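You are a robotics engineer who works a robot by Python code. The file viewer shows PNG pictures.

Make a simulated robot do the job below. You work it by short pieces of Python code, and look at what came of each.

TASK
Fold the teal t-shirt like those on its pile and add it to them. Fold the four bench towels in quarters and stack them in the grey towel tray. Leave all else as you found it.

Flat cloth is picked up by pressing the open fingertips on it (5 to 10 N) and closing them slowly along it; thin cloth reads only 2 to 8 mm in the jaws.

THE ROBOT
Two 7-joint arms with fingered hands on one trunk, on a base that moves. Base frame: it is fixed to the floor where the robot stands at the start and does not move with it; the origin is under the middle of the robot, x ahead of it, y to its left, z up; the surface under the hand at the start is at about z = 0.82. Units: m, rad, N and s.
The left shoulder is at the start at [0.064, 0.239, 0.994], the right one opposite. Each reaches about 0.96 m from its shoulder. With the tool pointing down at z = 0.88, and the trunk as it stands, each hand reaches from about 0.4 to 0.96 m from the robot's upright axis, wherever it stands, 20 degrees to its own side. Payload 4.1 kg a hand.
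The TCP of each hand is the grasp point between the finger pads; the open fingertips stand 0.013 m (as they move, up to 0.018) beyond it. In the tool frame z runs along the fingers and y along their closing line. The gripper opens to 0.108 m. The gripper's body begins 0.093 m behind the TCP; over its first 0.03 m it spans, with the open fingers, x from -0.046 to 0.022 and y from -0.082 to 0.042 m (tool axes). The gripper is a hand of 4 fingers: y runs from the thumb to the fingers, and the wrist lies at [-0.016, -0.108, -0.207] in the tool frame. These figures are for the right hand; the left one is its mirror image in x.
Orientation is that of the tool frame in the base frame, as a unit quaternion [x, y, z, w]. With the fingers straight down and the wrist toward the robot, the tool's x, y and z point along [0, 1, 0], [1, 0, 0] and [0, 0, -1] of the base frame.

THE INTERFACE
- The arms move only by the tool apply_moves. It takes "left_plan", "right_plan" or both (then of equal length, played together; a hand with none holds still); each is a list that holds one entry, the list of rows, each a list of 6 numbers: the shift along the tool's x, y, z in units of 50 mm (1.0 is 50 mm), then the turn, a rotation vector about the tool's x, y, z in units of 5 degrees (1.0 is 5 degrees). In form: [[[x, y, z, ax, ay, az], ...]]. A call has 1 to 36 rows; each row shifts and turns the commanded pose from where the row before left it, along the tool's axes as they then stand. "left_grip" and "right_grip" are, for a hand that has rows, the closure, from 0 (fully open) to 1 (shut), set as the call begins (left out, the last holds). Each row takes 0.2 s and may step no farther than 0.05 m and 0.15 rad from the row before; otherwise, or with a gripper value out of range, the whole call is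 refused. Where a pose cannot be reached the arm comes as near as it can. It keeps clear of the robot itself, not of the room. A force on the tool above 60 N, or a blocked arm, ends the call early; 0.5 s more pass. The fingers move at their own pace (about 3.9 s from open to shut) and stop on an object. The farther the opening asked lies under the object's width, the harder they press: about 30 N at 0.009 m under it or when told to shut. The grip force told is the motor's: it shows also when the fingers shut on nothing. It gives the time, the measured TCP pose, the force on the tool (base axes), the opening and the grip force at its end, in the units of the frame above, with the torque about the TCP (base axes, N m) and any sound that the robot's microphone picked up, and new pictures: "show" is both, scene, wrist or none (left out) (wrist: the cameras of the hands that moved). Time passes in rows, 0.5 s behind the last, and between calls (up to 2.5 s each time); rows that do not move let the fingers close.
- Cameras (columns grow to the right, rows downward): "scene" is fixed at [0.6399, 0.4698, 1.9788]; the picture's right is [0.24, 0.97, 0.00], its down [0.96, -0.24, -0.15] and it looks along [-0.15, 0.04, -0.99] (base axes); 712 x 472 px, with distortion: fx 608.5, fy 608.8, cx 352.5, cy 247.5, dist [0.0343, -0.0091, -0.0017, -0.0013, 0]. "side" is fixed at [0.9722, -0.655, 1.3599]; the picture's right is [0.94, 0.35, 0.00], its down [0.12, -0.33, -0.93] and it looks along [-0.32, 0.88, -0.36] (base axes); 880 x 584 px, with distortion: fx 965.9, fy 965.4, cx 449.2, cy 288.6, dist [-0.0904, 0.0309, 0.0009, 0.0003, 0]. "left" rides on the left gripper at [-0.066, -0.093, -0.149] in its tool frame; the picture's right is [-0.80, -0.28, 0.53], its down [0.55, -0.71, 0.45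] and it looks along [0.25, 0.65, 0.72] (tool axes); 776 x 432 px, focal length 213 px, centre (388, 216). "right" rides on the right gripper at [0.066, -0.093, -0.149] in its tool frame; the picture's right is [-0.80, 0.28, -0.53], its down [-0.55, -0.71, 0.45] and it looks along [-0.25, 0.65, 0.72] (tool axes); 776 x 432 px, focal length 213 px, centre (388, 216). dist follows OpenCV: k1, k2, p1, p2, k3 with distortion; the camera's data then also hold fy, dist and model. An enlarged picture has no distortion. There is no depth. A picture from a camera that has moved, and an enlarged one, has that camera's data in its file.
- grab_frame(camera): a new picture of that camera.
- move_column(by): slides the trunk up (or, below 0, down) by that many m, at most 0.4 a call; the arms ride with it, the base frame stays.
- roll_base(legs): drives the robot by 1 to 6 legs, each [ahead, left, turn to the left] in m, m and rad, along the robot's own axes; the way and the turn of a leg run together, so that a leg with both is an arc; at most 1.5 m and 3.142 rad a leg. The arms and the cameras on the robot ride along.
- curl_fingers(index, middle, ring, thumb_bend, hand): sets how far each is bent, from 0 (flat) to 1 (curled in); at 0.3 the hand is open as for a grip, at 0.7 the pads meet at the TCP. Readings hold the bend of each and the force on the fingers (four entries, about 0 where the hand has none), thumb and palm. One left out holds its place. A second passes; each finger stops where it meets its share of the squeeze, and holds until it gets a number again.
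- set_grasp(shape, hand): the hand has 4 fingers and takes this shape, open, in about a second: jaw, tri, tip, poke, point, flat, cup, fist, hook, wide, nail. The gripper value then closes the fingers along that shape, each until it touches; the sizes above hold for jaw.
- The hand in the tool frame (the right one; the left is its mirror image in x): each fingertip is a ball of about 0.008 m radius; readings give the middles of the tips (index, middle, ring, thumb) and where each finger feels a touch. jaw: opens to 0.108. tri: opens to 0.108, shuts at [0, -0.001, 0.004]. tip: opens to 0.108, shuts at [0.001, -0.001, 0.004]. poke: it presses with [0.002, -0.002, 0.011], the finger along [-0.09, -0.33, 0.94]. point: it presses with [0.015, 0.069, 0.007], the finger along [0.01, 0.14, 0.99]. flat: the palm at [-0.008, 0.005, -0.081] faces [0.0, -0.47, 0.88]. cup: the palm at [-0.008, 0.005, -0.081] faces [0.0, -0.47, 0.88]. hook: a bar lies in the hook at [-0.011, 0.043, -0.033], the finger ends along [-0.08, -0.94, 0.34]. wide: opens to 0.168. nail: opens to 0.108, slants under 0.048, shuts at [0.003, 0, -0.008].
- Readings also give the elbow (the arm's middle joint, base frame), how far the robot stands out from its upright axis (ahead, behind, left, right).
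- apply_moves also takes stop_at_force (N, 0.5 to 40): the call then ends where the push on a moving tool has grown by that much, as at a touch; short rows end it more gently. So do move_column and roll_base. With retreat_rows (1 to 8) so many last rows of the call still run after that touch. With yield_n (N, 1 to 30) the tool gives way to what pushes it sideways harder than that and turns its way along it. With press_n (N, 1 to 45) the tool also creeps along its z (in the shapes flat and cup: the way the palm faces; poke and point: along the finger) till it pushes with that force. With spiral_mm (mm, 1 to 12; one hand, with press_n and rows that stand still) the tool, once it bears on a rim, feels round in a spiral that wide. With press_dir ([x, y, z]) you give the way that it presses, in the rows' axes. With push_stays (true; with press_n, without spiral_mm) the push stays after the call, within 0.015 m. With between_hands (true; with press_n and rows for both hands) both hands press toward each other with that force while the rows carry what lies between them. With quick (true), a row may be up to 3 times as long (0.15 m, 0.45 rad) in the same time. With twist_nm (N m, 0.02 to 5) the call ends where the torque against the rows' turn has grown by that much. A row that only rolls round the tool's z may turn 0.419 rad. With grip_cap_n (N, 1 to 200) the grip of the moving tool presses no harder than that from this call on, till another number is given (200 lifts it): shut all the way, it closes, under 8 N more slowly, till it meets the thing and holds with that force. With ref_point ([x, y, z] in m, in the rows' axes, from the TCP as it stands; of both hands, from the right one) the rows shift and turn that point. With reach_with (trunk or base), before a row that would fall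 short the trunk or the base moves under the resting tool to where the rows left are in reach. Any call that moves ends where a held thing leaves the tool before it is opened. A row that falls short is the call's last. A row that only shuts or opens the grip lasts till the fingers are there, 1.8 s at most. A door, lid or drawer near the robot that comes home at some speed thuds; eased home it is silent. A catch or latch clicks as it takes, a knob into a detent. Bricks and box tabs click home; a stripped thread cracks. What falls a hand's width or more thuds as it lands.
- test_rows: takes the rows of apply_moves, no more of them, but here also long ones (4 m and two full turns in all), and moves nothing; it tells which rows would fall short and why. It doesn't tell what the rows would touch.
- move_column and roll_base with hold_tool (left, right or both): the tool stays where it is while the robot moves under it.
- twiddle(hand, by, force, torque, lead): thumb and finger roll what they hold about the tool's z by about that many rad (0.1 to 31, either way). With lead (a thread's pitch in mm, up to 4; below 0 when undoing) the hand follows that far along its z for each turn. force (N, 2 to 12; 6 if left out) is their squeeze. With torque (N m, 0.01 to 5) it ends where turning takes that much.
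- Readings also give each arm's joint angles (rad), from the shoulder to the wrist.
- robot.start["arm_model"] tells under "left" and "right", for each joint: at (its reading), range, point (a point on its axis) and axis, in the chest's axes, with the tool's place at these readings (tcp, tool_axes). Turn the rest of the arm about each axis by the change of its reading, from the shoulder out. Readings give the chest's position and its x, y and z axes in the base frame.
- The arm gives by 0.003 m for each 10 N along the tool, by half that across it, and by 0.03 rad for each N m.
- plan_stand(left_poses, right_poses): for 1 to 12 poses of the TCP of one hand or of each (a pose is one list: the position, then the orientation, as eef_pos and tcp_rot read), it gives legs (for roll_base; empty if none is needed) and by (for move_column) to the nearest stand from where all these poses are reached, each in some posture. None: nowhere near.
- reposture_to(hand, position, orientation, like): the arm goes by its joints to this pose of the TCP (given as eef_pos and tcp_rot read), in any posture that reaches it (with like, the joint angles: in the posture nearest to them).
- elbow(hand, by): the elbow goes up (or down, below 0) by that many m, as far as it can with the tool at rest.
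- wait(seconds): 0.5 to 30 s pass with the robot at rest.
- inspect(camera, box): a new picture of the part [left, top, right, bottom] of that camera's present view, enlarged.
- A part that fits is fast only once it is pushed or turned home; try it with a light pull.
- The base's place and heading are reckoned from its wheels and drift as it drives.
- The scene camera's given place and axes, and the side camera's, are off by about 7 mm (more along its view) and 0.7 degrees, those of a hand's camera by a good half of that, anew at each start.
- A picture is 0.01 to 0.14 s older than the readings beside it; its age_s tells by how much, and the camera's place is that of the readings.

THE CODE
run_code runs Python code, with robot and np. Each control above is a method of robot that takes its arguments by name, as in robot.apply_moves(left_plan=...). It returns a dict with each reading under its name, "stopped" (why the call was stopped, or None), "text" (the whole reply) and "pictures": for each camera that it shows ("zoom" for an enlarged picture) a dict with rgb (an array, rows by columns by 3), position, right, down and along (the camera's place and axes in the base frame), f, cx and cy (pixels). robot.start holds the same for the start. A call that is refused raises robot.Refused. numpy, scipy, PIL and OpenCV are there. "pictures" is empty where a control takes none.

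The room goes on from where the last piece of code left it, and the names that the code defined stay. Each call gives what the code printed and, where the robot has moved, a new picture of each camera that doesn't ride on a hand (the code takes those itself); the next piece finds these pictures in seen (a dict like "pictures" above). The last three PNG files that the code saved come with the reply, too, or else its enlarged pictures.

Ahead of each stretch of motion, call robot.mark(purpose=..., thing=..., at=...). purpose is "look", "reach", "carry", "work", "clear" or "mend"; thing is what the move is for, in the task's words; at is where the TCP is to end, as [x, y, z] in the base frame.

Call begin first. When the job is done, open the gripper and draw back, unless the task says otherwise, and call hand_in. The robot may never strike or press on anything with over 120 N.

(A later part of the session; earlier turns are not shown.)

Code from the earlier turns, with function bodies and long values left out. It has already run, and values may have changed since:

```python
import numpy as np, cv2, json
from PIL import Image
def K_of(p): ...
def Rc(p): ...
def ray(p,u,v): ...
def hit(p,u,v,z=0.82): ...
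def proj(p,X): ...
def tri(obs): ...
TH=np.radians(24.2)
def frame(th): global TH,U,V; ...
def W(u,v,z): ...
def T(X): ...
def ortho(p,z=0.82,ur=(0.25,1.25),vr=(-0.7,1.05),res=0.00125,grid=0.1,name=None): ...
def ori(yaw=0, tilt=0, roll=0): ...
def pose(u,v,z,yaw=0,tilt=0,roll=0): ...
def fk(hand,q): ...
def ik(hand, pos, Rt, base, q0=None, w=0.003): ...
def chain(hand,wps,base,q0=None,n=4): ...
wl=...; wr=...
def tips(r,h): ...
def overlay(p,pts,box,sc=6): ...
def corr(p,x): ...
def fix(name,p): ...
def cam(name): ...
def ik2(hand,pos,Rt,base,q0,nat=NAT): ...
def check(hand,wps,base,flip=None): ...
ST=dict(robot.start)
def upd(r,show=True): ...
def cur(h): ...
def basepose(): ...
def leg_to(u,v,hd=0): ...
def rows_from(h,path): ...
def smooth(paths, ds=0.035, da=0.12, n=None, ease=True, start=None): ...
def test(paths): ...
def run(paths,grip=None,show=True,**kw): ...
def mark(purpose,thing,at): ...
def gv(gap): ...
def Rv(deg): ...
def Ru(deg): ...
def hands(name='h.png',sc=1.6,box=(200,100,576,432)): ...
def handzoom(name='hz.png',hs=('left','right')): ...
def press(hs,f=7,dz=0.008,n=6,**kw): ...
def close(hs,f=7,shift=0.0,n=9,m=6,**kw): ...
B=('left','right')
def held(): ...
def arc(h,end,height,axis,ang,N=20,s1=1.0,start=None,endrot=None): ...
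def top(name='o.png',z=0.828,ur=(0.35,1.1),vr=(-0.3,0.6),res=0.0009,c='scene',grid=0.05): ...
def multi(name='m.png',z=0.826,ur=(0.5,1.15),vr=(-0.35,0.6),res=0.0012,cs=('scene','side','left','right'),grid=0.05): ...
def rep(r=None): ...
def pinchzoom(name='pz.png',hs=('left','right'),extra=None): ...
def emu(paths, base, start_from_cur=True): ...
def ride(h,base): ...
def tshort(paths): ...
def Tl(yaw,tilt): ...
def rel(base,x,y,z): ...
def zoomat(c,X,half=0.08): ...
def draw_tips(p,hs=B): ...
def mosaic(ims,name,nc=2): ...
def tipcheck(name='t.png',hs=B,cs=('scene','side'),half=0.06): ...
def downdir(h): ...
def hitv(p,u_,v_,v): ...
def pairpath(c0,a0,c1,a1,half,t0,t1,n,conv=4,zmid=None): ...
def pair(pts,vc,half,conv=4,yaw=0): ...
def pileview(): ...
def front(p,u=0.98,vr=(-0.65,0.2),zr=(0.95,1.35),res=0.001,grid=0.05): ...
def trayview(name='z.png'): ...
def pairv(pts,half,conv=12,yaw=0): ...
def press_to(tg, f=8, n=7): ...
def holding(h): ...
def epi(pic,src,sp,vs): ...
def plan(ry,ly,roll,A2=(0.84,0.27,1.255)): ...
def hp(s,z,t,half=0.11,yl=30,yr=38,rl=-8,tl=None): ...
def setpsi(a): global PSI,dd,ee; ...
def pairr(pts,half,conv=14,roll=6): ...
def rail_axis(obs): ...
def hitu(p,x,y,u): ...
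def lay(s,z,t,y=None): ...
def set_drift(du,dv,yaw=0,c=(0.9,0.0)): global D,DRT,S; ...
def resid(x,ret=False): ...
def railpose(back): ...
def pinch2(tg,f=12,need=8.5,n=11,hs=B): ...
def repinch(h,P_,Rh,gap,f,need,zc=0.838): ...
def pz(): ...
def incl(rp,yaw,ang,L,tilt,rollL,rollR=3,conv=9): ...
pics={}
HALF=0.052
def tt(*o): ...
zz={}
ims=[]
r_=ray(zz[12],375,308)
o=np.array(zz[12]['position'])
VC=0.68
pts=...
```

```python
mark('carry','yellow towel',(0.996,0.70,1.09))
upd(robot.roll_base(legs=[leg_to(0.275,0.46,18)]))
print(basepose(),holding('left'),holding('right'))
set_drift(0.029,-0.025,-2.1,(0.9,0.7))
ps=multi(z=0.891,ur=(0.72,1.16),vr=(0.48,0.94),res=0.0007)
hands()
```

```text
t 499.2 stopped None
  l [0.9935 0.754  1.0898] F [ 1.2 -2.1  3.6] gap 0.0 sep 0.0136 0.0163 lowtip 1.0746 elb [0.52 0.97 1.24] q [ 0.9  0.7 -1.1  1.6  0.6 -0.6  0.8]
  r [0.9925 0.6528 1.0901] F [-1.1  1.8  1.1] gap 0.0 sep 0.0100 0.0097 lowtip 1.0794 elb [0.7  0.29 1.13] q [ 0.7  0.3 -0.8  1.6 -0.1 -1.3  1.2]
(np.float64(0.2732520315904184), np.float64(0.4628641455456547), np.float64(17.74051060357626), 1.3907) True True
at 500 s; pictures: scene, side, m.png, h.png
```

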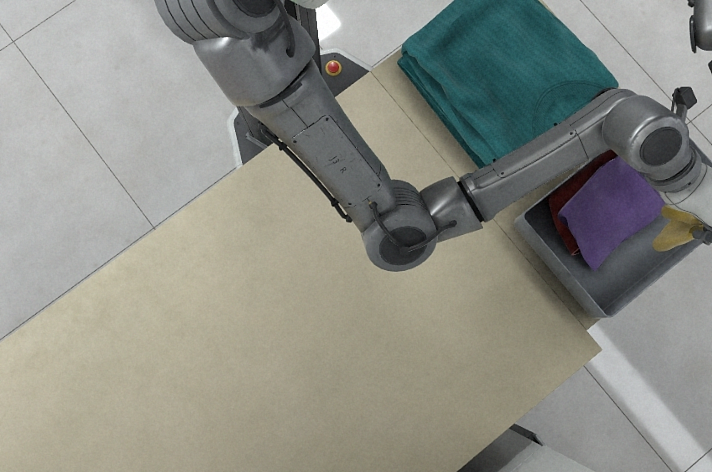

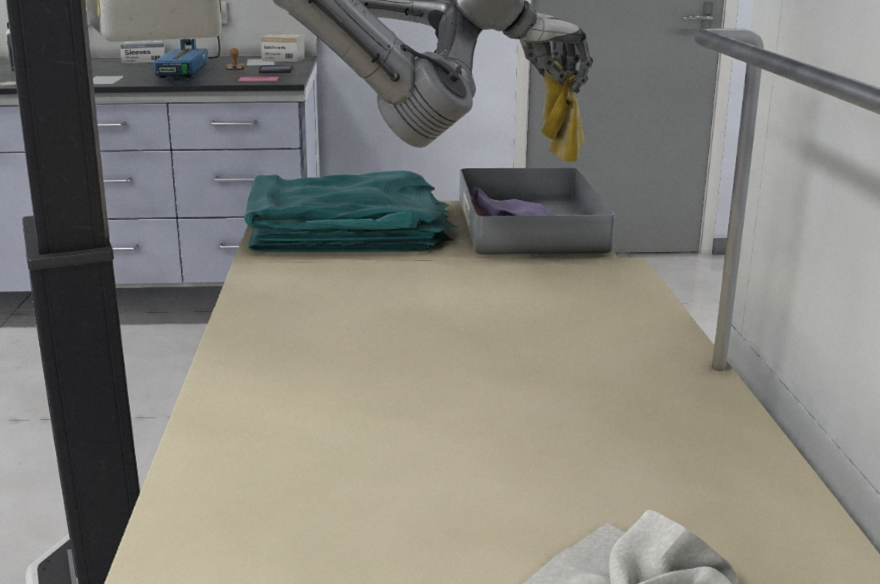

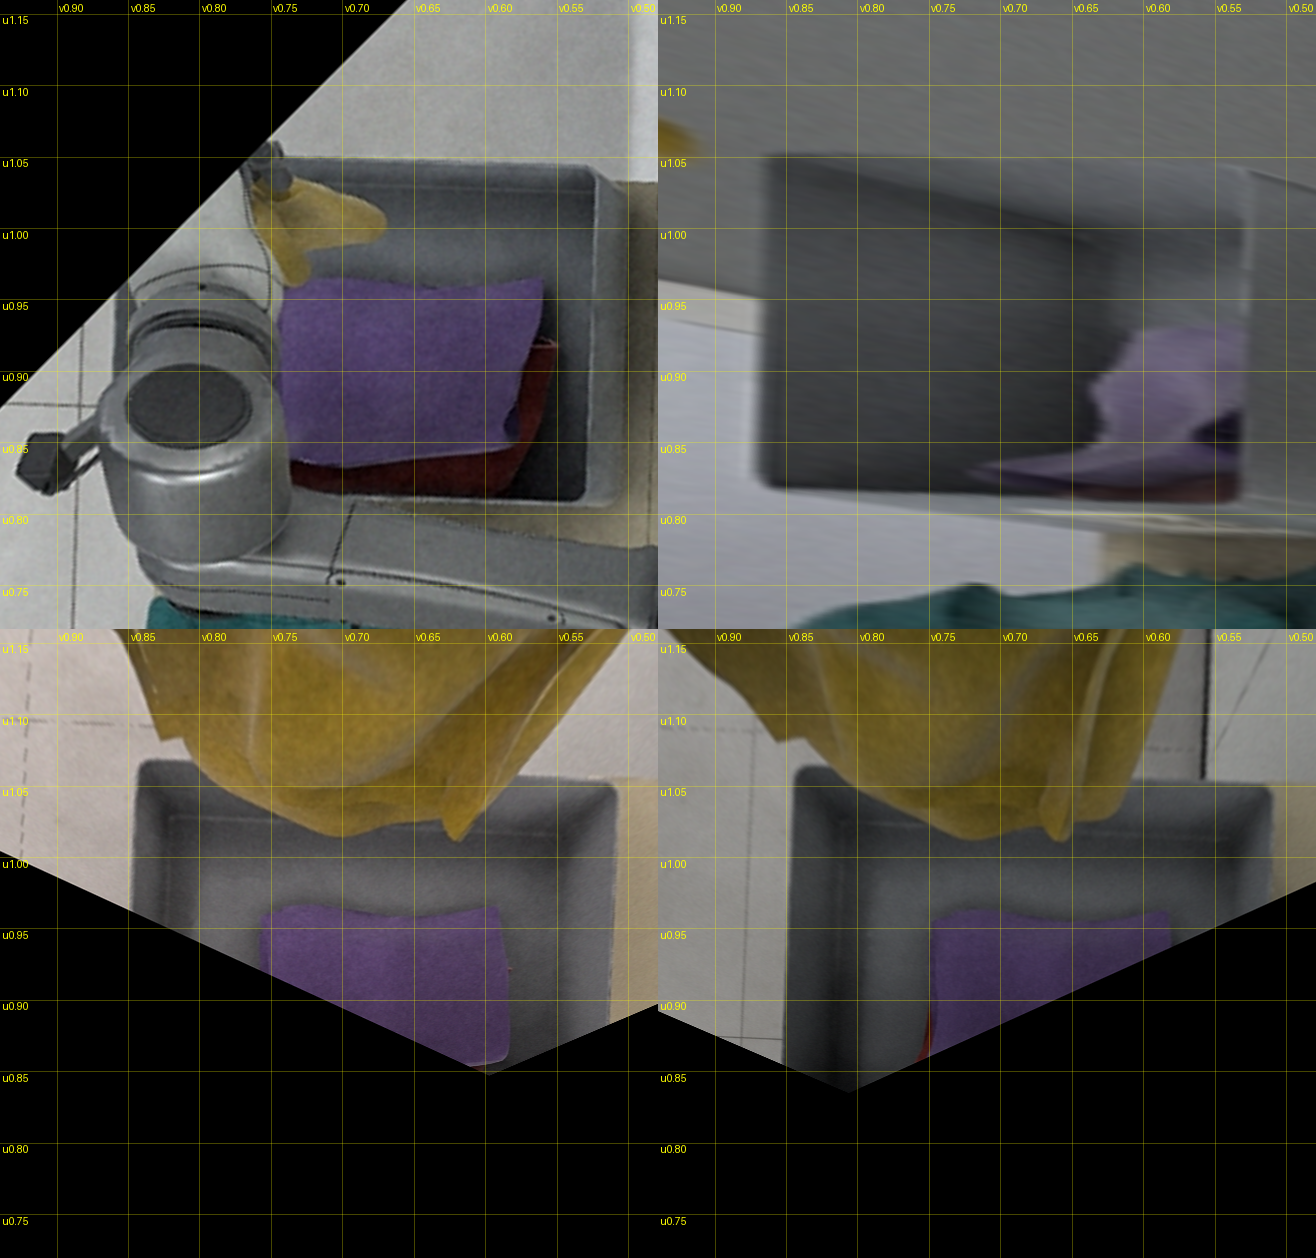

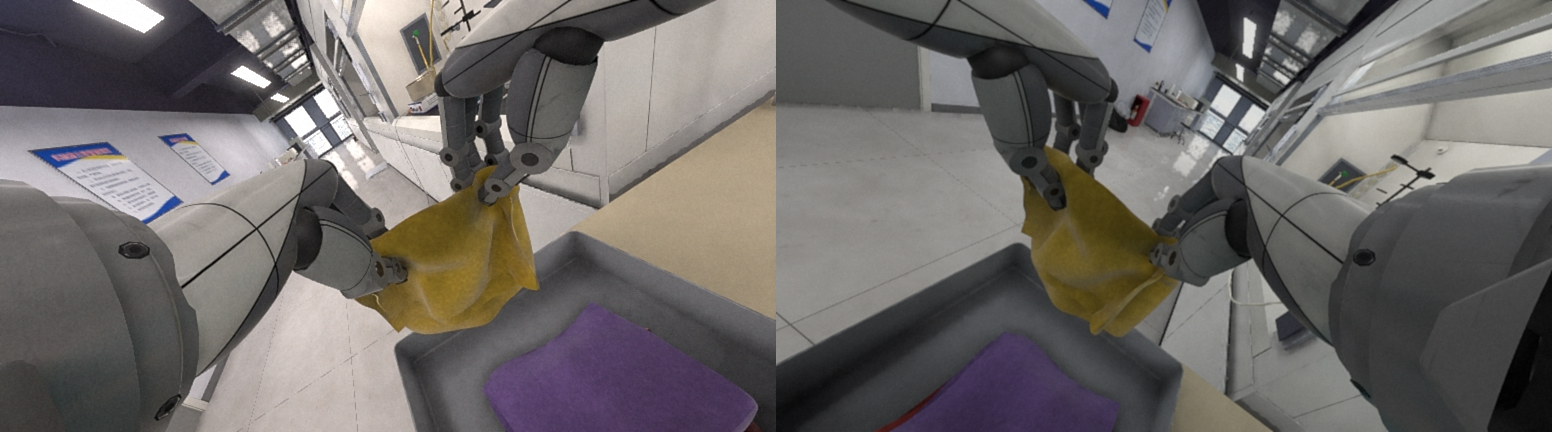

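```python
set_drift(0.040,-0.042,-2.3,(0.9,0.7))
ps=multi(z=0.85,ur=(0.72,1.12),vr=(0.48,0.90),res=0.0007,cs=('scene','left','right'))
p=zoomat('side',W(0.95,0.7,0.96),0.16); pics['side']=p; Image.fromarray(p['rgb']).save('z.png')
```

```text
at 500 s; pictures: m.png, z.png
```

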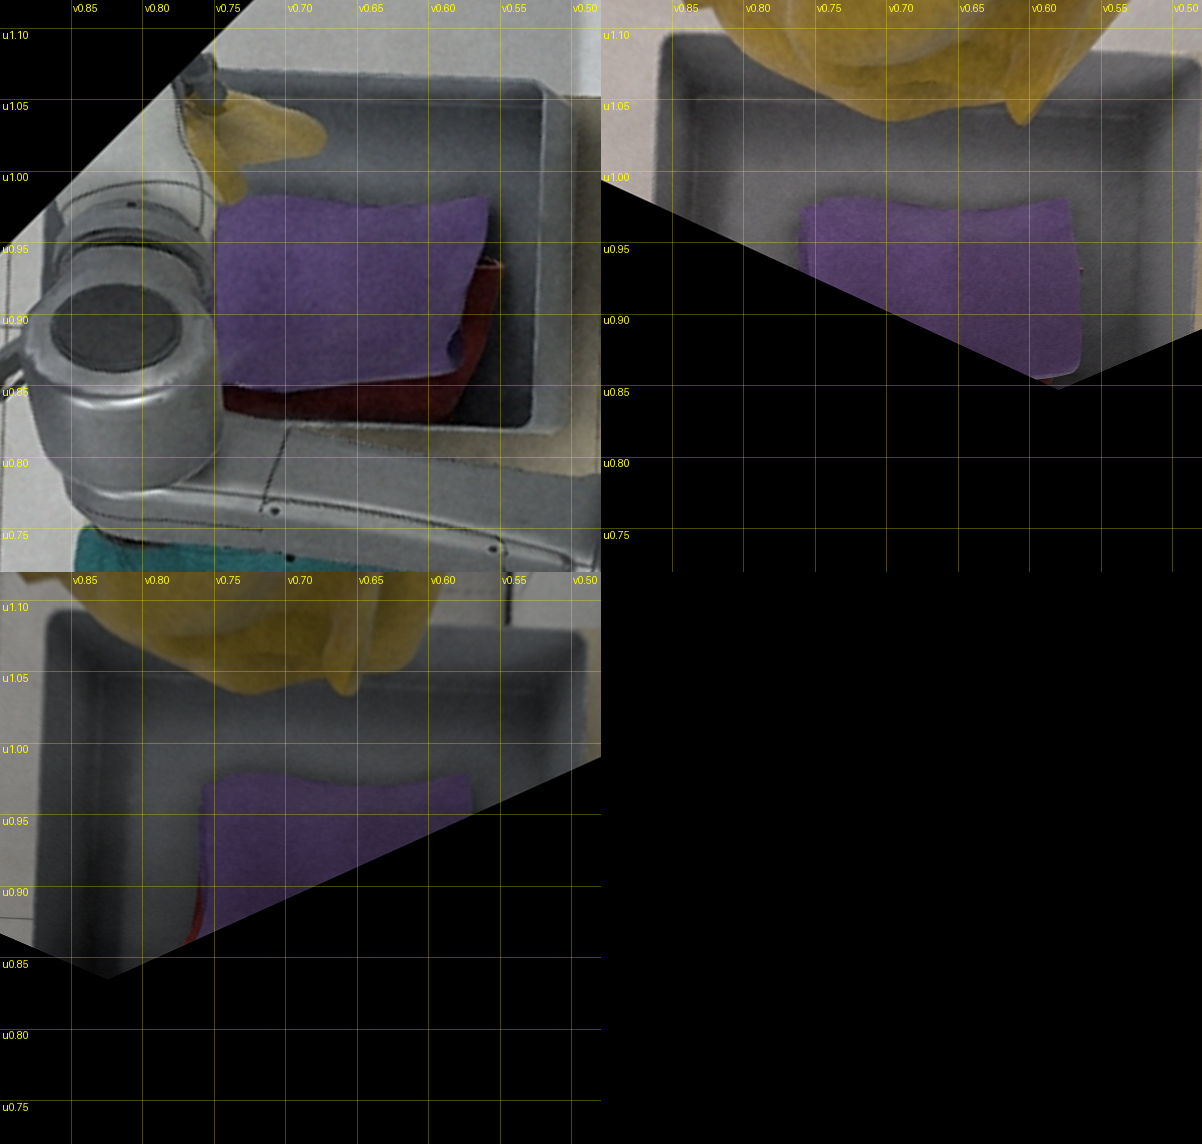

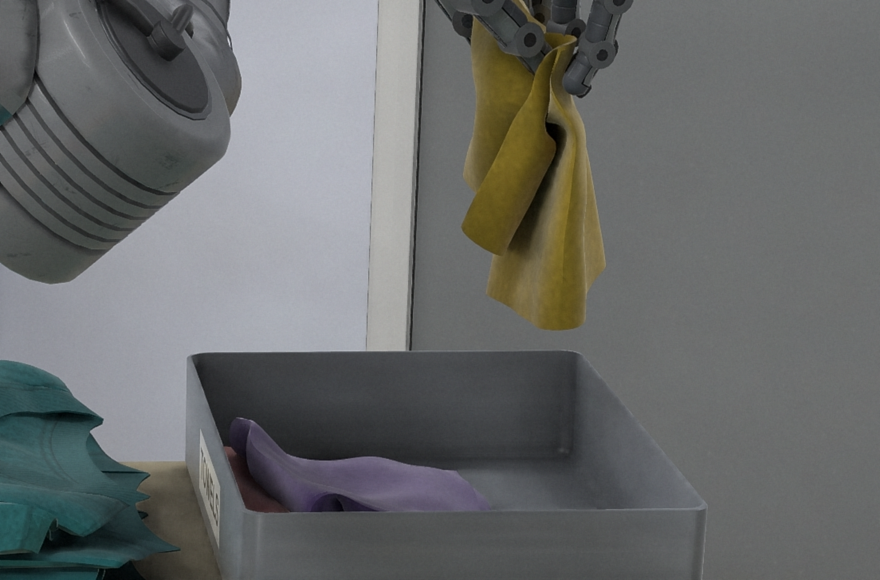

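```python
VC=0.652;YT=-1
pts=[(0.90,0.675,1.085,17,YT),(0.808,VC,1.06,11,YT),(0.797,VC,1.012,8,YT),(0.83,VC,0.994,6,YT),(0.885,VC,0.966,2,YT),(0.932,VC,0.93,-5,YT)]
pa=smooth(pairr(pts,HALF,11,7),ds=0.028)
if tshort(pa):
    mark('carry','yellow towel',(0.975,VC,0.89))
    run(pa)
    ims=[]
    for c in ('left','right','side','scene'):
        p=zoomat(c,W(0.9,0.665,0.89),0.13); pics[c]=p
        ims.append(Image.fromarray(p['rgb']))
    mosaic(ims,'z.png')
```

```text
17 every row is in reach
t 503.9 stopped None
  l [0.9331 0.7017 0.9305] F [ 0.1 -2.5  2.2] gap 0.0 sep 0.0136 0.0163 lowtip 0.9156 elb [0.55 0.92 1.21] q [ 1.   0.5 -1.2  1.4  0.8 -0.8  0.7]
  r [0.9313 0.5988 0.9307] F [-2.   3.1  3.4] gap 0.0 sep 0.0119 0.0097 lowtip 0.9161 elb [0.66 0.26 1.09] q [ 0.6  0.3 -0.8  1.6  0.2 -1.3  1.1]
at 505 s; pictures: scene, side, z.png
```

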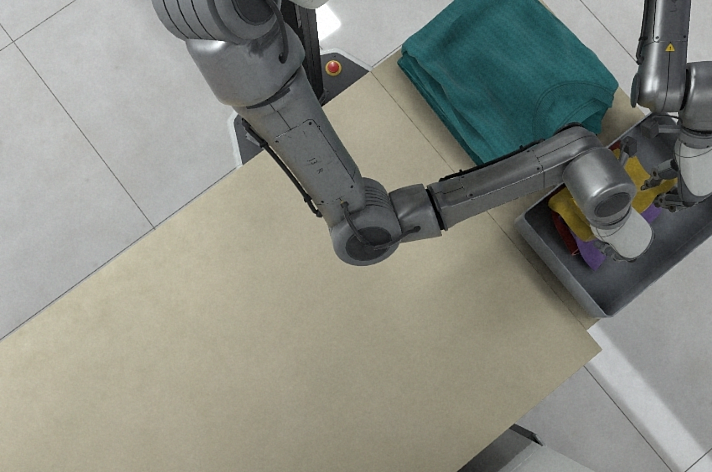

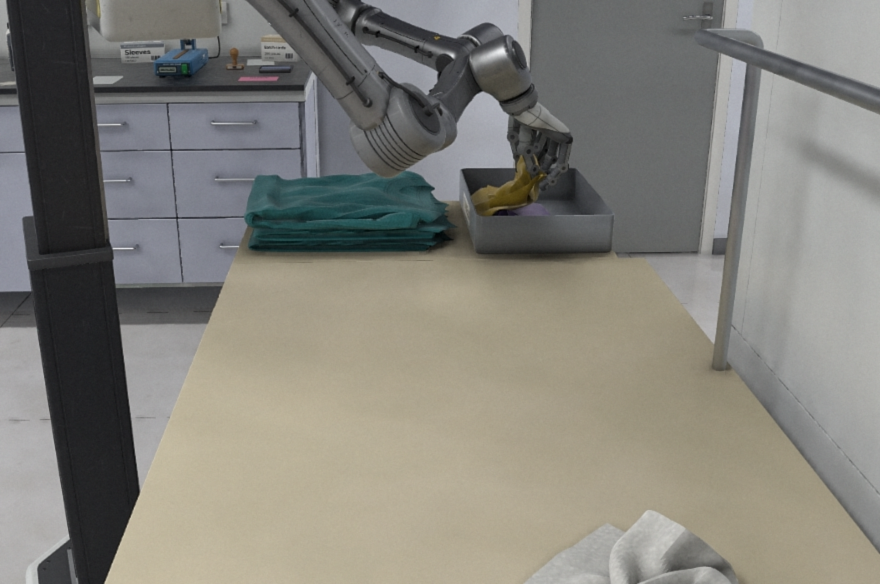

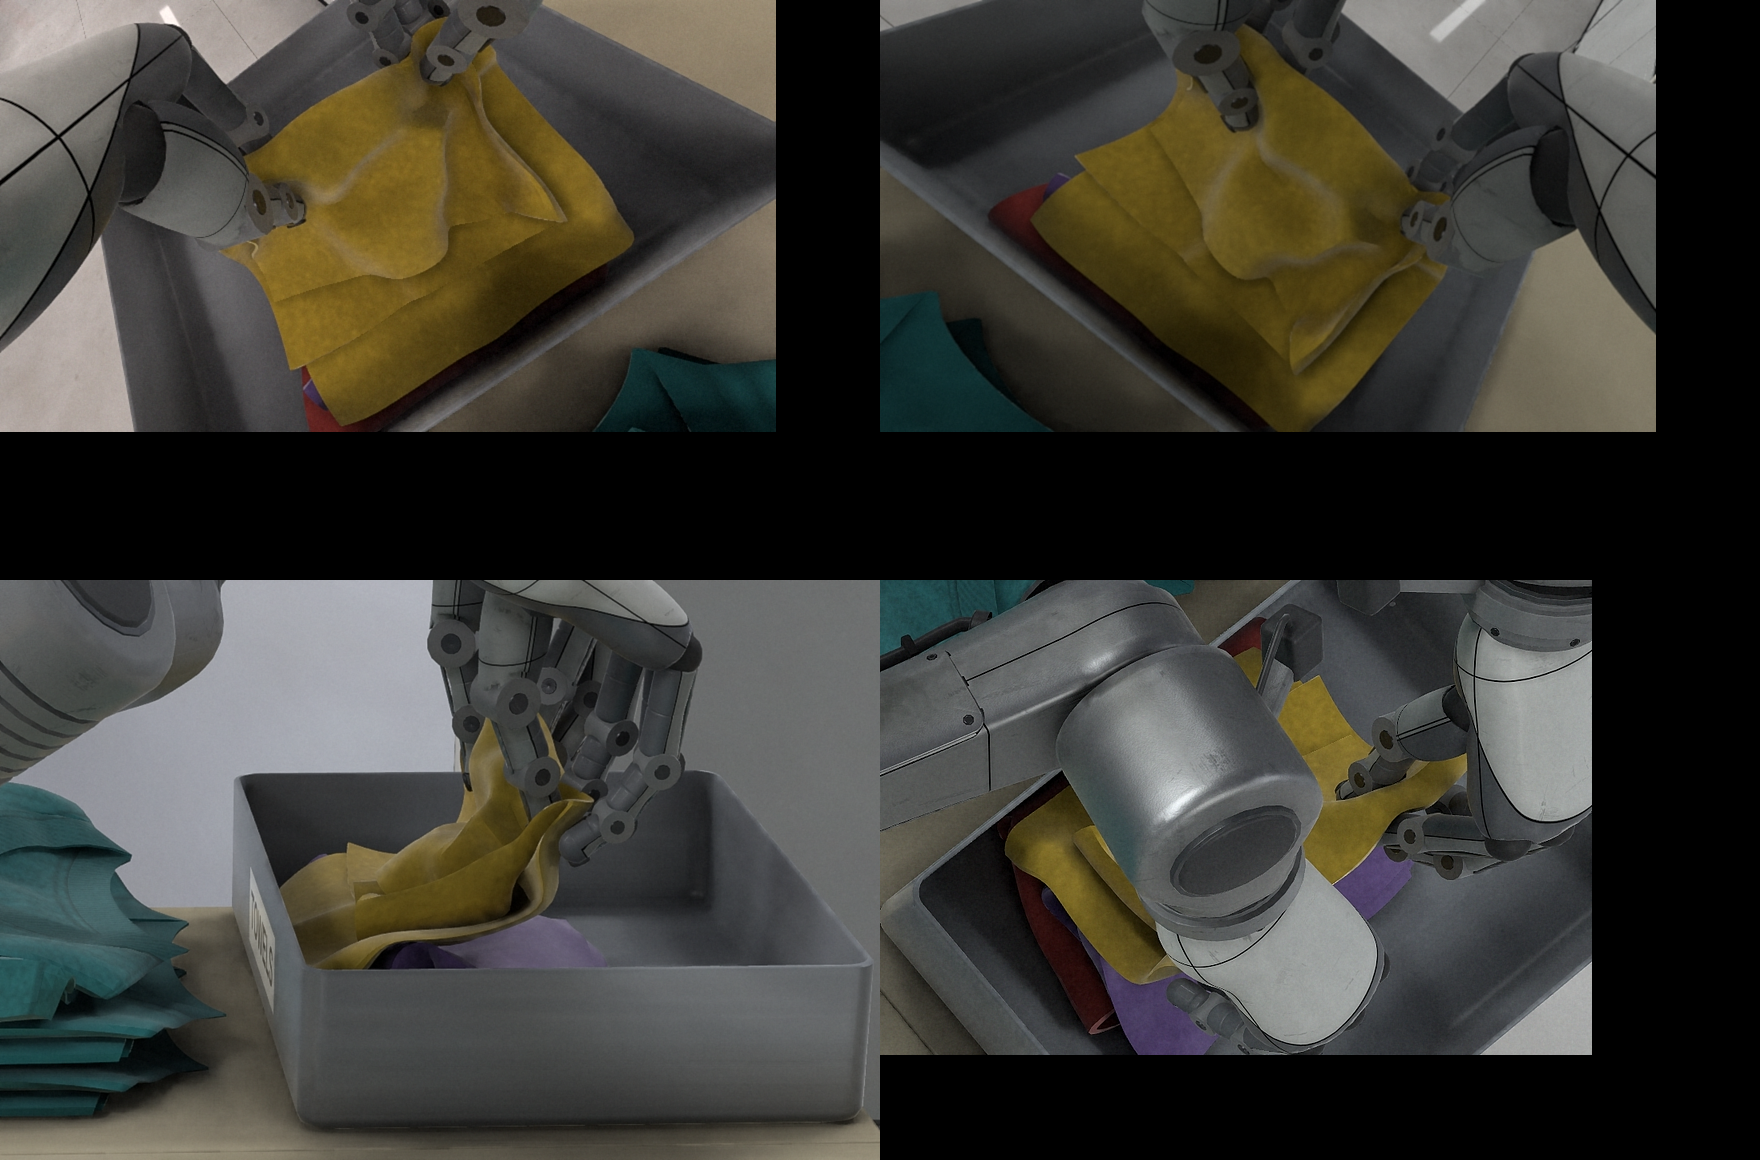

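```python
pts=[(0.957,VC,0.905,-11,YT),(0.968,VC,0.888,-16,YT)]
pa=smooth(pairr(pts,HALF,11,7),ds=0.016)
if tshort(pa):
    run(pa)
    mark('clear','yellow towel',(0.985,VC,0.895))
    pa=smooth(pairr([(0.975,VC,0.889,-16,YT),(0.985,VC,0.893,-14,YT)],HALF+0.003,11,7),n=9,ease=False)
    if tshort(pa):
        run(pa,grip={h:gv(0.05) for h in B})
    ims=[]
    for c in ('left','right','side','scene'):
        p=zoomat(c,W(0.93,0.665,0.88),0.12); pics[c]=p
        ims.append(Image.fromarray(p['rgb']))
    mosaic(ims,'z.png')
```

```text
5 every row is in reach
t 506.4 stopped None
  l [0.9692 0.7041 0.8868] F [-0.8 -2.4  0.2] gap 0.0 sep 0.0136 0.0163 lowtip 0.8710 elb [0.61 0.82 1.23] q [ 1.1  0.3 -1.3  0.9  1.2 -0.9  0.4]
  r [0.9672 0.6005 0.8879] F [-0.4  3.1  2.8] gap 0.0 sep 0.0100 0.0078 lowtip 0.8720 elb [0.69 0.3  1.12] q [ 0.7  0.3 -0.7  1.2  0.4 -1.3  1. ]
9 every row is in reach
t 509.4 stopped None
  l [0.9845 0.7097 0.8937] F [-0.8  0.4  1.4] gap 0.0507 sep 0.0663 0.0670 lowtip 0.8733 elb [0.61 0.82 1.23] q [ 1.1  0.2 -1.3  0.8  1.2 -0.8  0.3]
  r [0.9831 0.5983 0.8922] F [ 0.9 -0.2  0.2] gap 0.0504 sep 0.0655 0.0653 lowtip 0.8709 elb [0.69 0.3  1.12] q [ 0.7  0.3 -0.7  1.2  0.4 -1.3  1. ]
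at 509 s; pictures: scene, side, z.png
```

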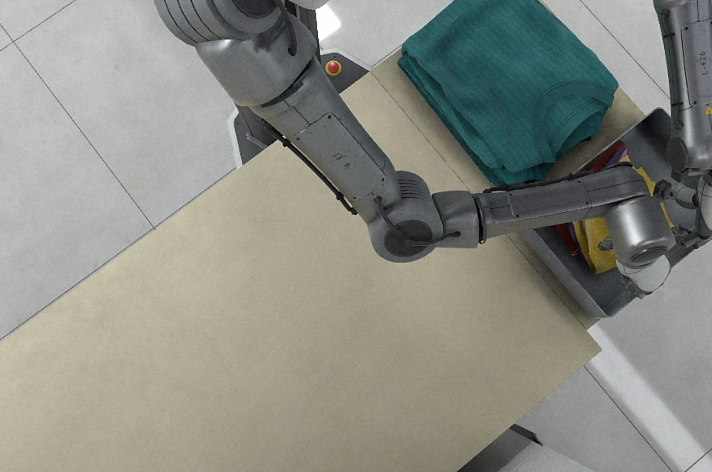

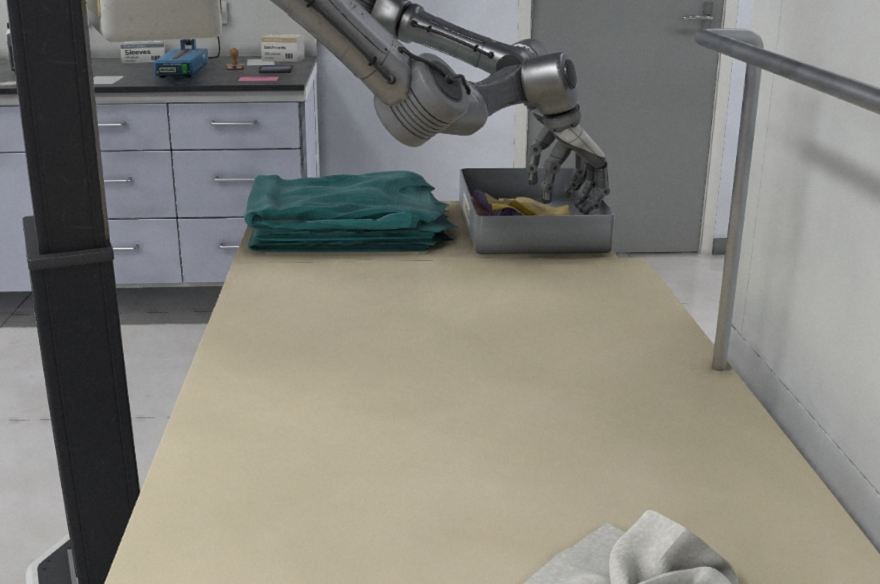

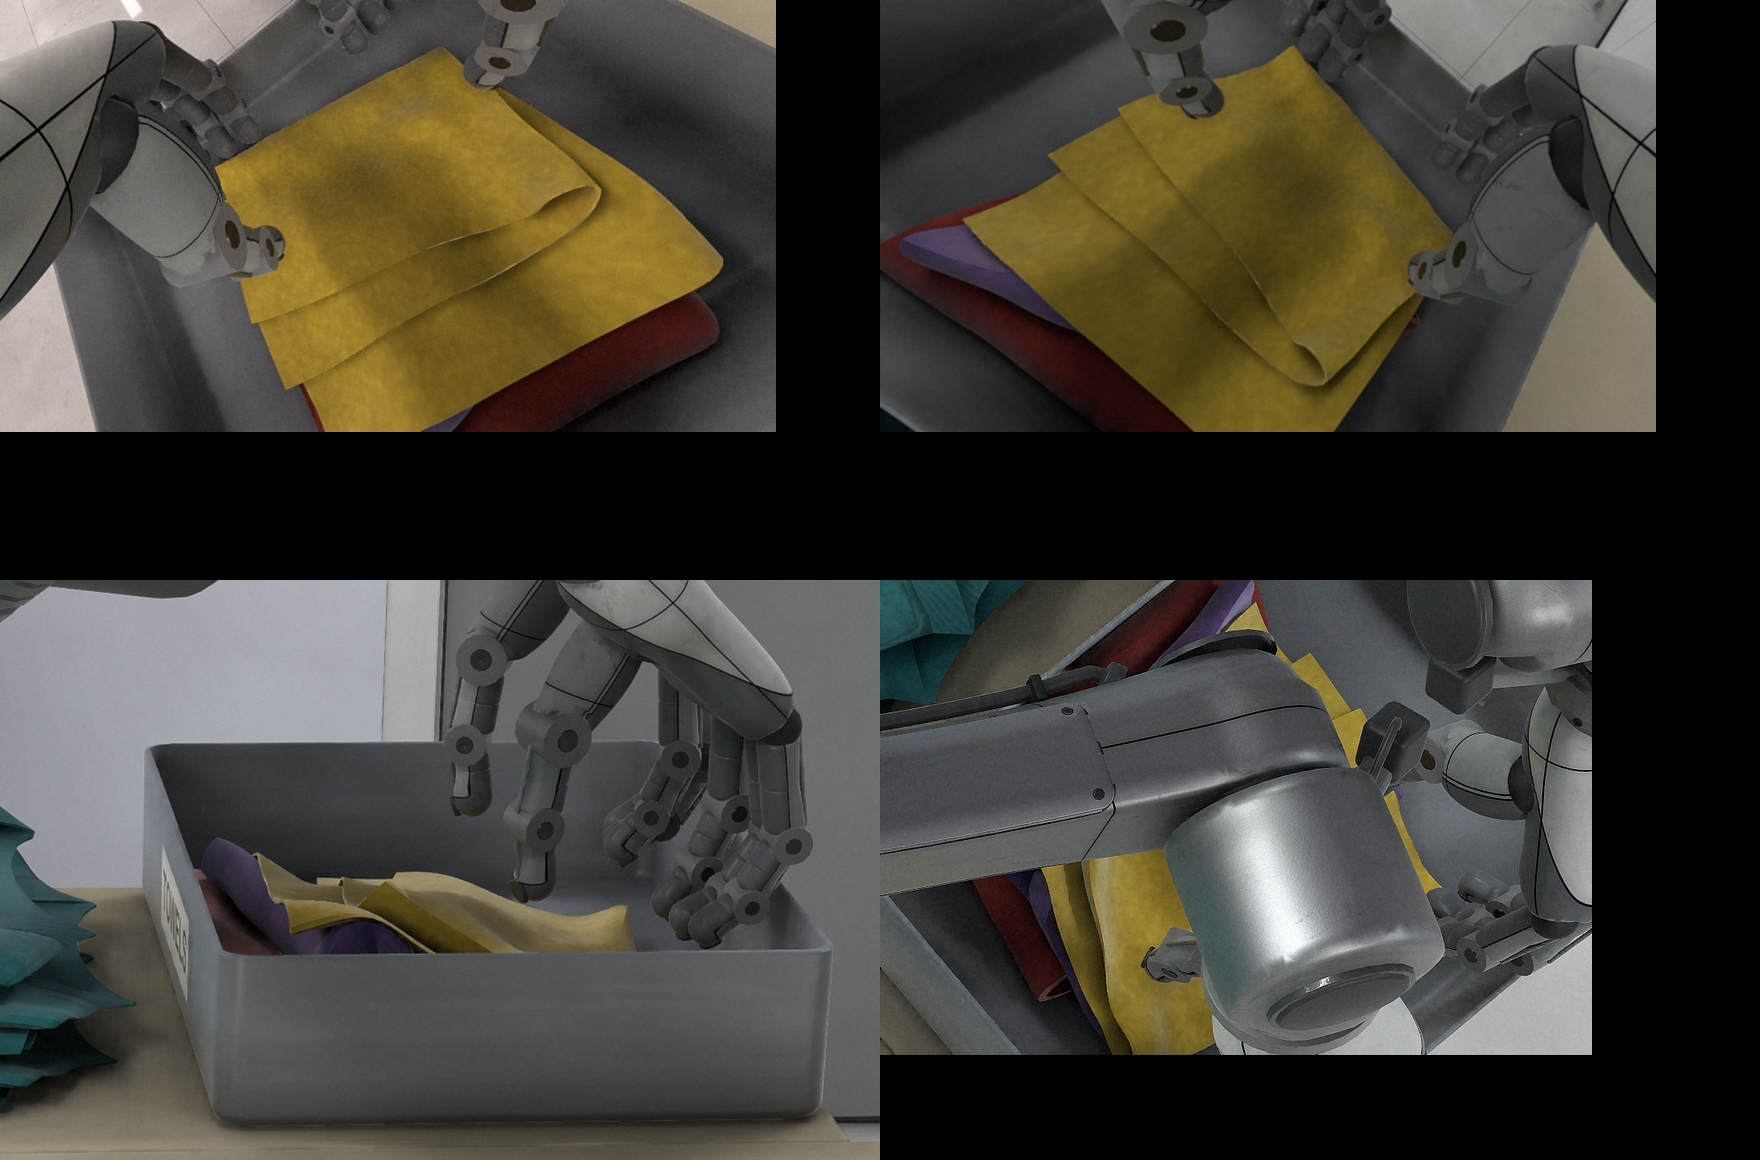

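```python
L,Rr2=cam('left'),cam('right')
ims=[];
for c in ('left','right'):
    p=zoomat(c,W(0.92,0.67,0.865),0.15); pics[c]=p
    a=p['rgb'].astype(float); a=np.clip(a*(220/np.percentile(a[...,0],97)),0,255).astype('uint8')
    ims.append(Image.fromarray(a))
mosaic(ims,'z.png')
ps=multi(z=0.865,ur=(0.78,1.08),vr=(0.52,0.84),res=0.0005,cs=('left','right'),grid=0.025)
```

```text
at 509 s; pictures: z.png, m.png
```

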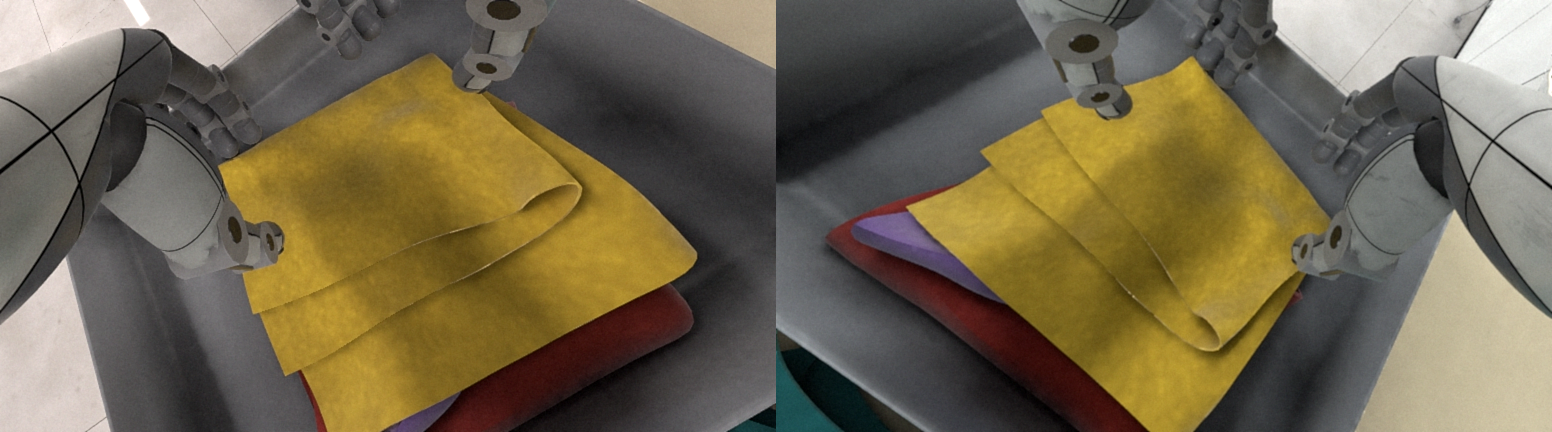

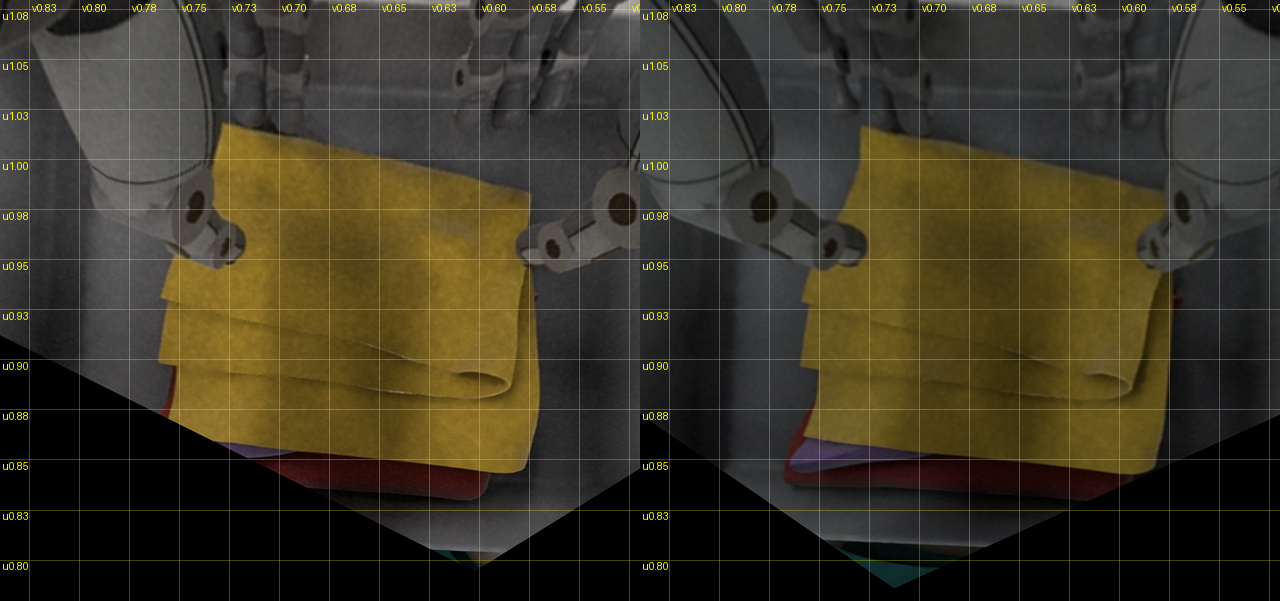

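```python
L,Rr2=pics['left'],pics['right']
print('L2');tt((L,285,376),(Rr2,205,151))
print('L1');tt((L,252,313),(Rr2,266,111))
print('tube');tt((L,581,186),(Rr2,446,342))
print('foldL');tt((L,219,165),(Rr2,416,57))
ims=[]
for z in (0.855,0.86,0.865,0.87):
    a=np.array(ortho(L,z=z,ur=(0.84,1.02),vr=(0.56,0.78),res=0.0005,grid=0.05)).astype(float)
    b=np.array(ortho(Rr2,z=z,ur=(0.84,1.02),vr=(0.56,0.78),res=0.0005,grid=0.05)).astype(float)
    g=lambda x:np.clip(x[...,0]*200/np.percentile(x[...,0],90),0,255)
    ims.append(Image.fromarray(np.stack([g(a),g(b),g(b)],-1).astype('uint8')))
mosaic(ims,'z.png',4)
print(np.array(ST['left_fingertips']),np.array(ST['right_fingertips']))
```

```text
L2
[0.897 0.766 0.853] [0.0005 0.0005]
L1
[0.931 0.765 0.854] [0.0009 0.0009]
tube
[0.895 0.602 0.904] [0.0006 0.0006]
foldL
[1.015 0.726 0.87 ] [0.0008 0.0008]
[[-0.0084  0.0321  0.0039]
 [ 0.0103  0.0328  0.0035]
 [ 0.0279  0.0328 -0.0006]
 [ 0.0035 -0.0342  0.0031]] [[ 0.0094  0.0329  0.0043]
 [-0.01    0.0327  0.0043]
 [-0.0277  0.0328  0.    ]
 [-0.0025 -0.0326  0.0027]]
at 509 s; pictures: z.png
```

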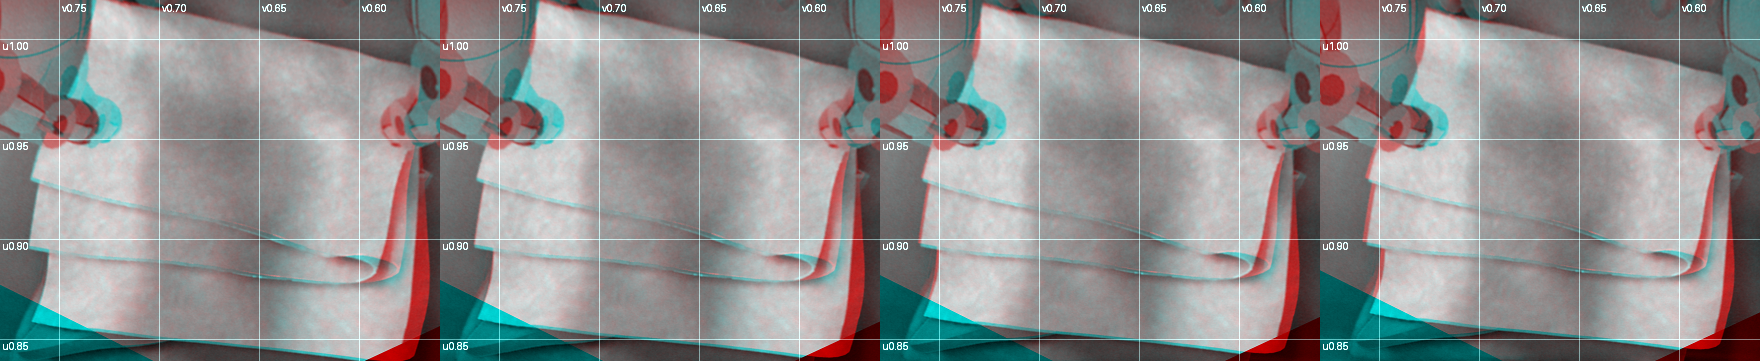

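```python
import cv2
from scipy import ndimage as ndi
def samp(p,U,V,z):
    X=np.stack([U,V,np.full_like(U,z)],-1).reshape(-1,3)
    Xb=np.stack([X[:,0]*np.cos(TH)-X[:,1]*np.sin(TH),X[:,0]*np.sin(TH)+X[:,1]*np.cos(TH),X[:,2]],1)
    q=proj(p,Xb).reshape(U.shape+(2,)).astype('float32');q=np.nan_to_num(q,nan=-10)
    return cv2.remap(p['g'],q[...,0],q[...,1],cv2.INTER_LINEAR,borderValue=0)
print(np.allclose(W(0.9,0.6,0.8),[0.9*np.cos(TH)-0.6*np.sin(TH),0.9*np.sin(TH)+0.6*np.cos(TH),0.8]))
def hmap(pa_,pb_,ur,vr,zs,res=0.0006,win=0.007):
    for p in (pa_,pb_): p['g']=np.log(p['rgb'][...,:2].astype('float32').sum(-1)+5)
    U,V=np.meshgrid(np.arange(ur[1],ur[0],-res),np.arange(vr[1],vr[0],-res),indexing='ij')
    C=[];G=lambda x,s:ndi.gaussian_filter(x,s)
    for z in zs:
        a,b=samp(pa_,U,V,z),samp(pb_,U,V,z)
        a=G(a,1)-G(a,4);b=G(b,1)-G(b,4);s=win/res
        C.append(G(a*b,s)/np.sqrt(G(a*a,s)*G(b*b,s)+1e-12))
    C=np.array(C);return U,V,np.array(zs)[C.argmax(0)],C.max(0)
pl_=zoomat('left',W(0.92,0.68,0.865),0.11);pr_=zoomat('right',W(0.92,0.68,0.865),0.11)
U,V,Hm,Cm=hmap(pl_,pr_,(0.85,1.01),(0.575,0.775),np.arange(0.84,0.92,0.002),win=0.005)
vs=np.arange(0.76,0.58,-0.015)
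print('      '+' '.join('%5.3f'%v for v in vs))
for u in np.arange(1.0,0.85,-0.01):
    i=np.argmin(abs(U[:,0]-u));print('%.3f '%u+' '.join(('%5.3f'%Hm[i,np.argmin(abs(V[0]-v))] if Cm[i,np.argmin(abs(V[0]-v))]>0.45 else '  -  ') for v in vs))
```

```text
True
      0.760 0.745 0.730 0.715 0.700 0.685 0.670 0.655 0.640 0.625 0.610 0.595 0.580
1.000   -     -   0.850 0.850 0.894 0.880 0.876 0.872 0.868 0.850   -     -     -  
0.990   -     -     -   0.848 0.898 0.894 0.886 0.888 0.876 0.856   -     -     -  
0.980   -     -     -     -     -   0.912   -   0.904 0.888 0.856   -     -     -  
0.970   -     -     -     -     -   0.856   -   0.854 0.858 0.860   -     -     -  
0.960   -     -     -     -   0.908   -     -   0.858   -   0.864   -     -     -  
0.950   -     -     -     -   0.904   -     -     -     -   0.866 0.866   -     -  
0.940 0.860   -     -     -   0.868 0.870   -     -   0.872 0.866 0.866   -     -  
0.930 0.860   -     -   0.866 0.870   -     -   0.874 0.876 0.870 0.868 0.880 0.872
0.920 0.858   -   0.886 0.906 0.920 0.920 0.880   -   0.874 0.872 0.874 0.886 0.876
0.910 0.856 0.860   -     -   0.870   -   0.882 0.908 0.904 0.878 0.872 0.890 0.880
0.900 0.858   -     -     -     -     -   0.880 0.896 0.898 0.880 0.858 0.894   -  
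0.890 0.854 0.858   -     -     -     -     -     -     -     -   0.848   -     -  
0.880   -     -     -     -   0.874 0.878 0.882   -     -   0.840   -     -   0.844
0.870   -     -     -     -     -   0.872   -     -     -     -     -     -   0.842
0.860   -     -     -   0.850 0.858 0.860 0.864 0.868   -     -     -     -     -  
0.850   -     -     -   0.850 0.858 0.860 0.864 0.868   -     -     -     -     -
at 509 s; pictures: 925_zoom.png, 927_zoom.png
```

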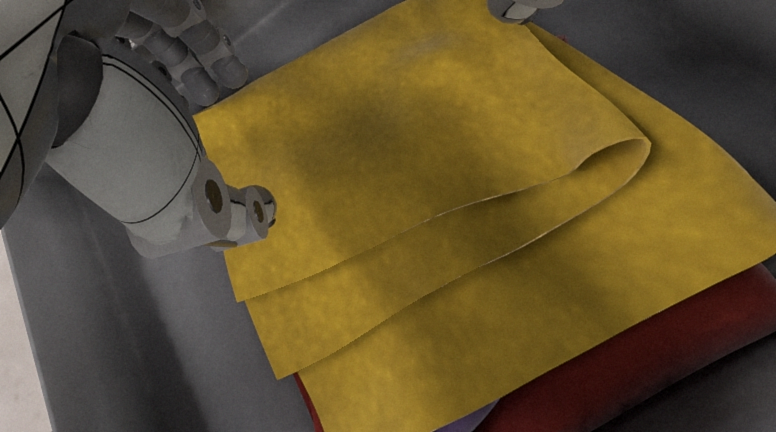

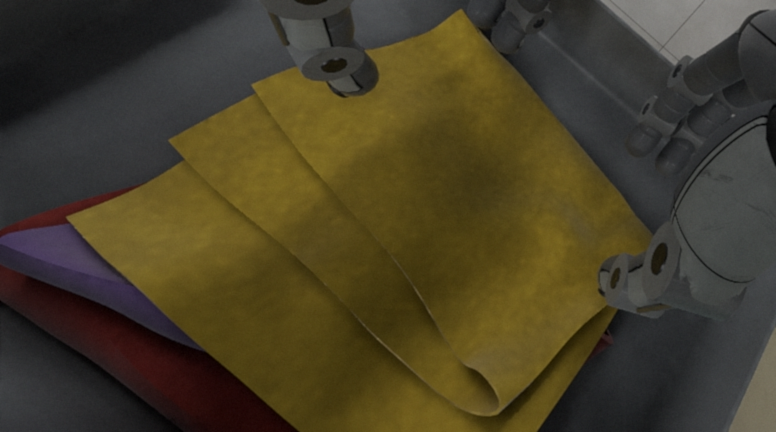

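```python
def bythumb(h,P_,R_):
    t=np.array(ST[h+'_fingertips'])[3]; return (np.array(P_,float)-T(R_.apply(t)),R_)
Rl=lambda t:ori(-12,t,-7); Rr3=lambda t:ori(10,t,7)
wl=[bythumb('left',(0.935,0.725,0.907),Rl(0)),bythumb('left',(0.911,0.73,0.893),Rl(12)),bythumb('left',(0.909,0.73,0.861),Rl(12))]
wr=[bythumb('right',(0.935,0.605,0.912),Rr3(0)),bythumb('right',(0.911,0.612,0.905),Rr3(12)),bythumb('right',(0.909,0.612,0.868),Rr3(12))]
pa=smooth({'left':wl,'right':wr},ds=0.02)
def view(X,half=0.12,cs=('left','right','side','scene'),name='z.png',tipsd=False):
    ims=[]
    for c in cs:
        p=zoomat(c,W(*X),half); pics[c]=p
        if tipsd: ims.append(draw_tips(p))
        else:
            a=p['rgb'].astype(float); a=np.clip(a*min(1.6,220/np.percentile(a.max(-1),97)),0,255).astype('uint8'); ims.append(Image.fromarray(a))
    mosaic(ims,name)
if tshort(pa):
    mark('work','yellow towel',tuple((wl[-1][0]+wr[-1][0])/2))
    run(pa)
    print([np.round(T(tips(ST,h)[3]),4) for h in B])
    view((0.91,0.67,0.87),0.11)
```

```text
Traceback (most recent call last):
  File "code170", line 4, in <module>
    wl=[bythumb('left',(0.935,0.725,0.907),Rl(0)),bythumb('left',(0.911,0.73,0.893),Rl(12)),bythumb('left',(0.909,0.73,0.861),Rl(12))]
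        ~~~~~~~^^^^^^^^^^^^^^^^^^^^^^^^^^^^^^^^^^
  File "code170", line 2, in bythumb
    t=np.array(ST[h+'_fingertips'])[3]; return (np.array(P_,float)-T(R_.apply(t)),R_)
                                                                   ~^^^^^^^^^^^^^
  File "code3", line 8, in T
    def T(X): X=np.array(X);return np.array([X@U,X@V,X[2]])
                                             ~^~
ValueError: matmul: Input operand 1 has a mismatch in its core dimension 0, with gufunc signature (n?,k),(k,m?)->(n?,m?) (size 267 is different from 3)
at 509 s; pictures: none, as the robot has not moved
```

```python
U=np.array([np.cos(TH),np.sin(TH),0.]);V=np.array([-np.sin(TH),np.cos(TH),0.])
print(W(0.9,0.6,0.8),T(W(0.9,0.6,0.8)),cur('left')[0],cur('right')[0],basepose())
```

```text
[0.575  0.9162 0.8   ] [0.9 0.6 0.8] [0.9845 0.7097 0.8937] [0.9831 0.5983 0.8922] (np.float64(0.2731700469836501), np.float64(0.46268172152242026), np.float64(17.625919044550095), 1.3906)
at 509 s; pictures: none, as the robot has not moved
```

```python
RL=lambda t:ori(-12,t,-7); RR=lambda t:ori(10,t,7)
wl=[bythumb('left',(0.935,0.725,0.907),RL(0)),bythumb('left',(0.911,0.73,0.893),RL(12)),bythumb('left',(0.909,0.73,0.861),RL(12))]
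wr=[bythumb('right',(0.935,0.605,0.912),RR(0)),bythumb('right',(0.911,0.612,0.905),RR(12)),bythumb('right',(0.909,0.612,0.868),RR(12))]
pa=smooth({'left':wl,'right':wr},ds=0.02)
def view(X,half=0.12,cs=('left','right','side','scene'),name='z.png',tipsd=False):
    ims=[]
    for c in cs:
        p=zoomat(c,W(*X),half); pics[c]=p
        if tipsd: ims.append(draw_tips(p))
        else:
            a=p['rgb'].astype(float); a=np.clip(a*min(1.6,220/np.percentile(a.max(-1),97)),0,255).astype('uint8'); ims.append(Image.fromarray(a))
    mosaic(ims,name)
print(wl[-1][0],wr[-1][0])
if tshort(pa):
    mark('work','yellow towel',tuple((wl[-1][0]+wr[-1][0])/2))
    run(pa)
    print([np.round(T(tips(ST,h)[3]),4) for h in B])
    view((0.91,0.67,0.87),0.11)
```

```text
[0.9404 0.7202 0.8715] [0.9394 0.6195 0.8777]
8 every row is in reach
t 512.1 stopped None
  l [0.9417 0.7191 0.8725] F [0.  1.3 2.4] gap 0.0507 sep 0.0653 0.0660 lowtip 0.8542 elb [0.49 0.9  1.14] q [ 0.7  0.5 -1.2  1.3  0.4 -0.5  0.8]
  r [0.9401 0.6186 0.8777] F [-0.9  1.6  0.7] gap 0.0504 sep 0.0655 0.0653 lowtip 0.8600 elb [0.62 0.27 1.06] q [ 0.5  0.2 -0.9  1.4 -0.3 -1.   1.3]
[array([0.9111, 0.728 , 0.8622]), array([0.9097, 0.6111, 0.868 ])]
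at 512 s; pictures: scene, side, z.png
```

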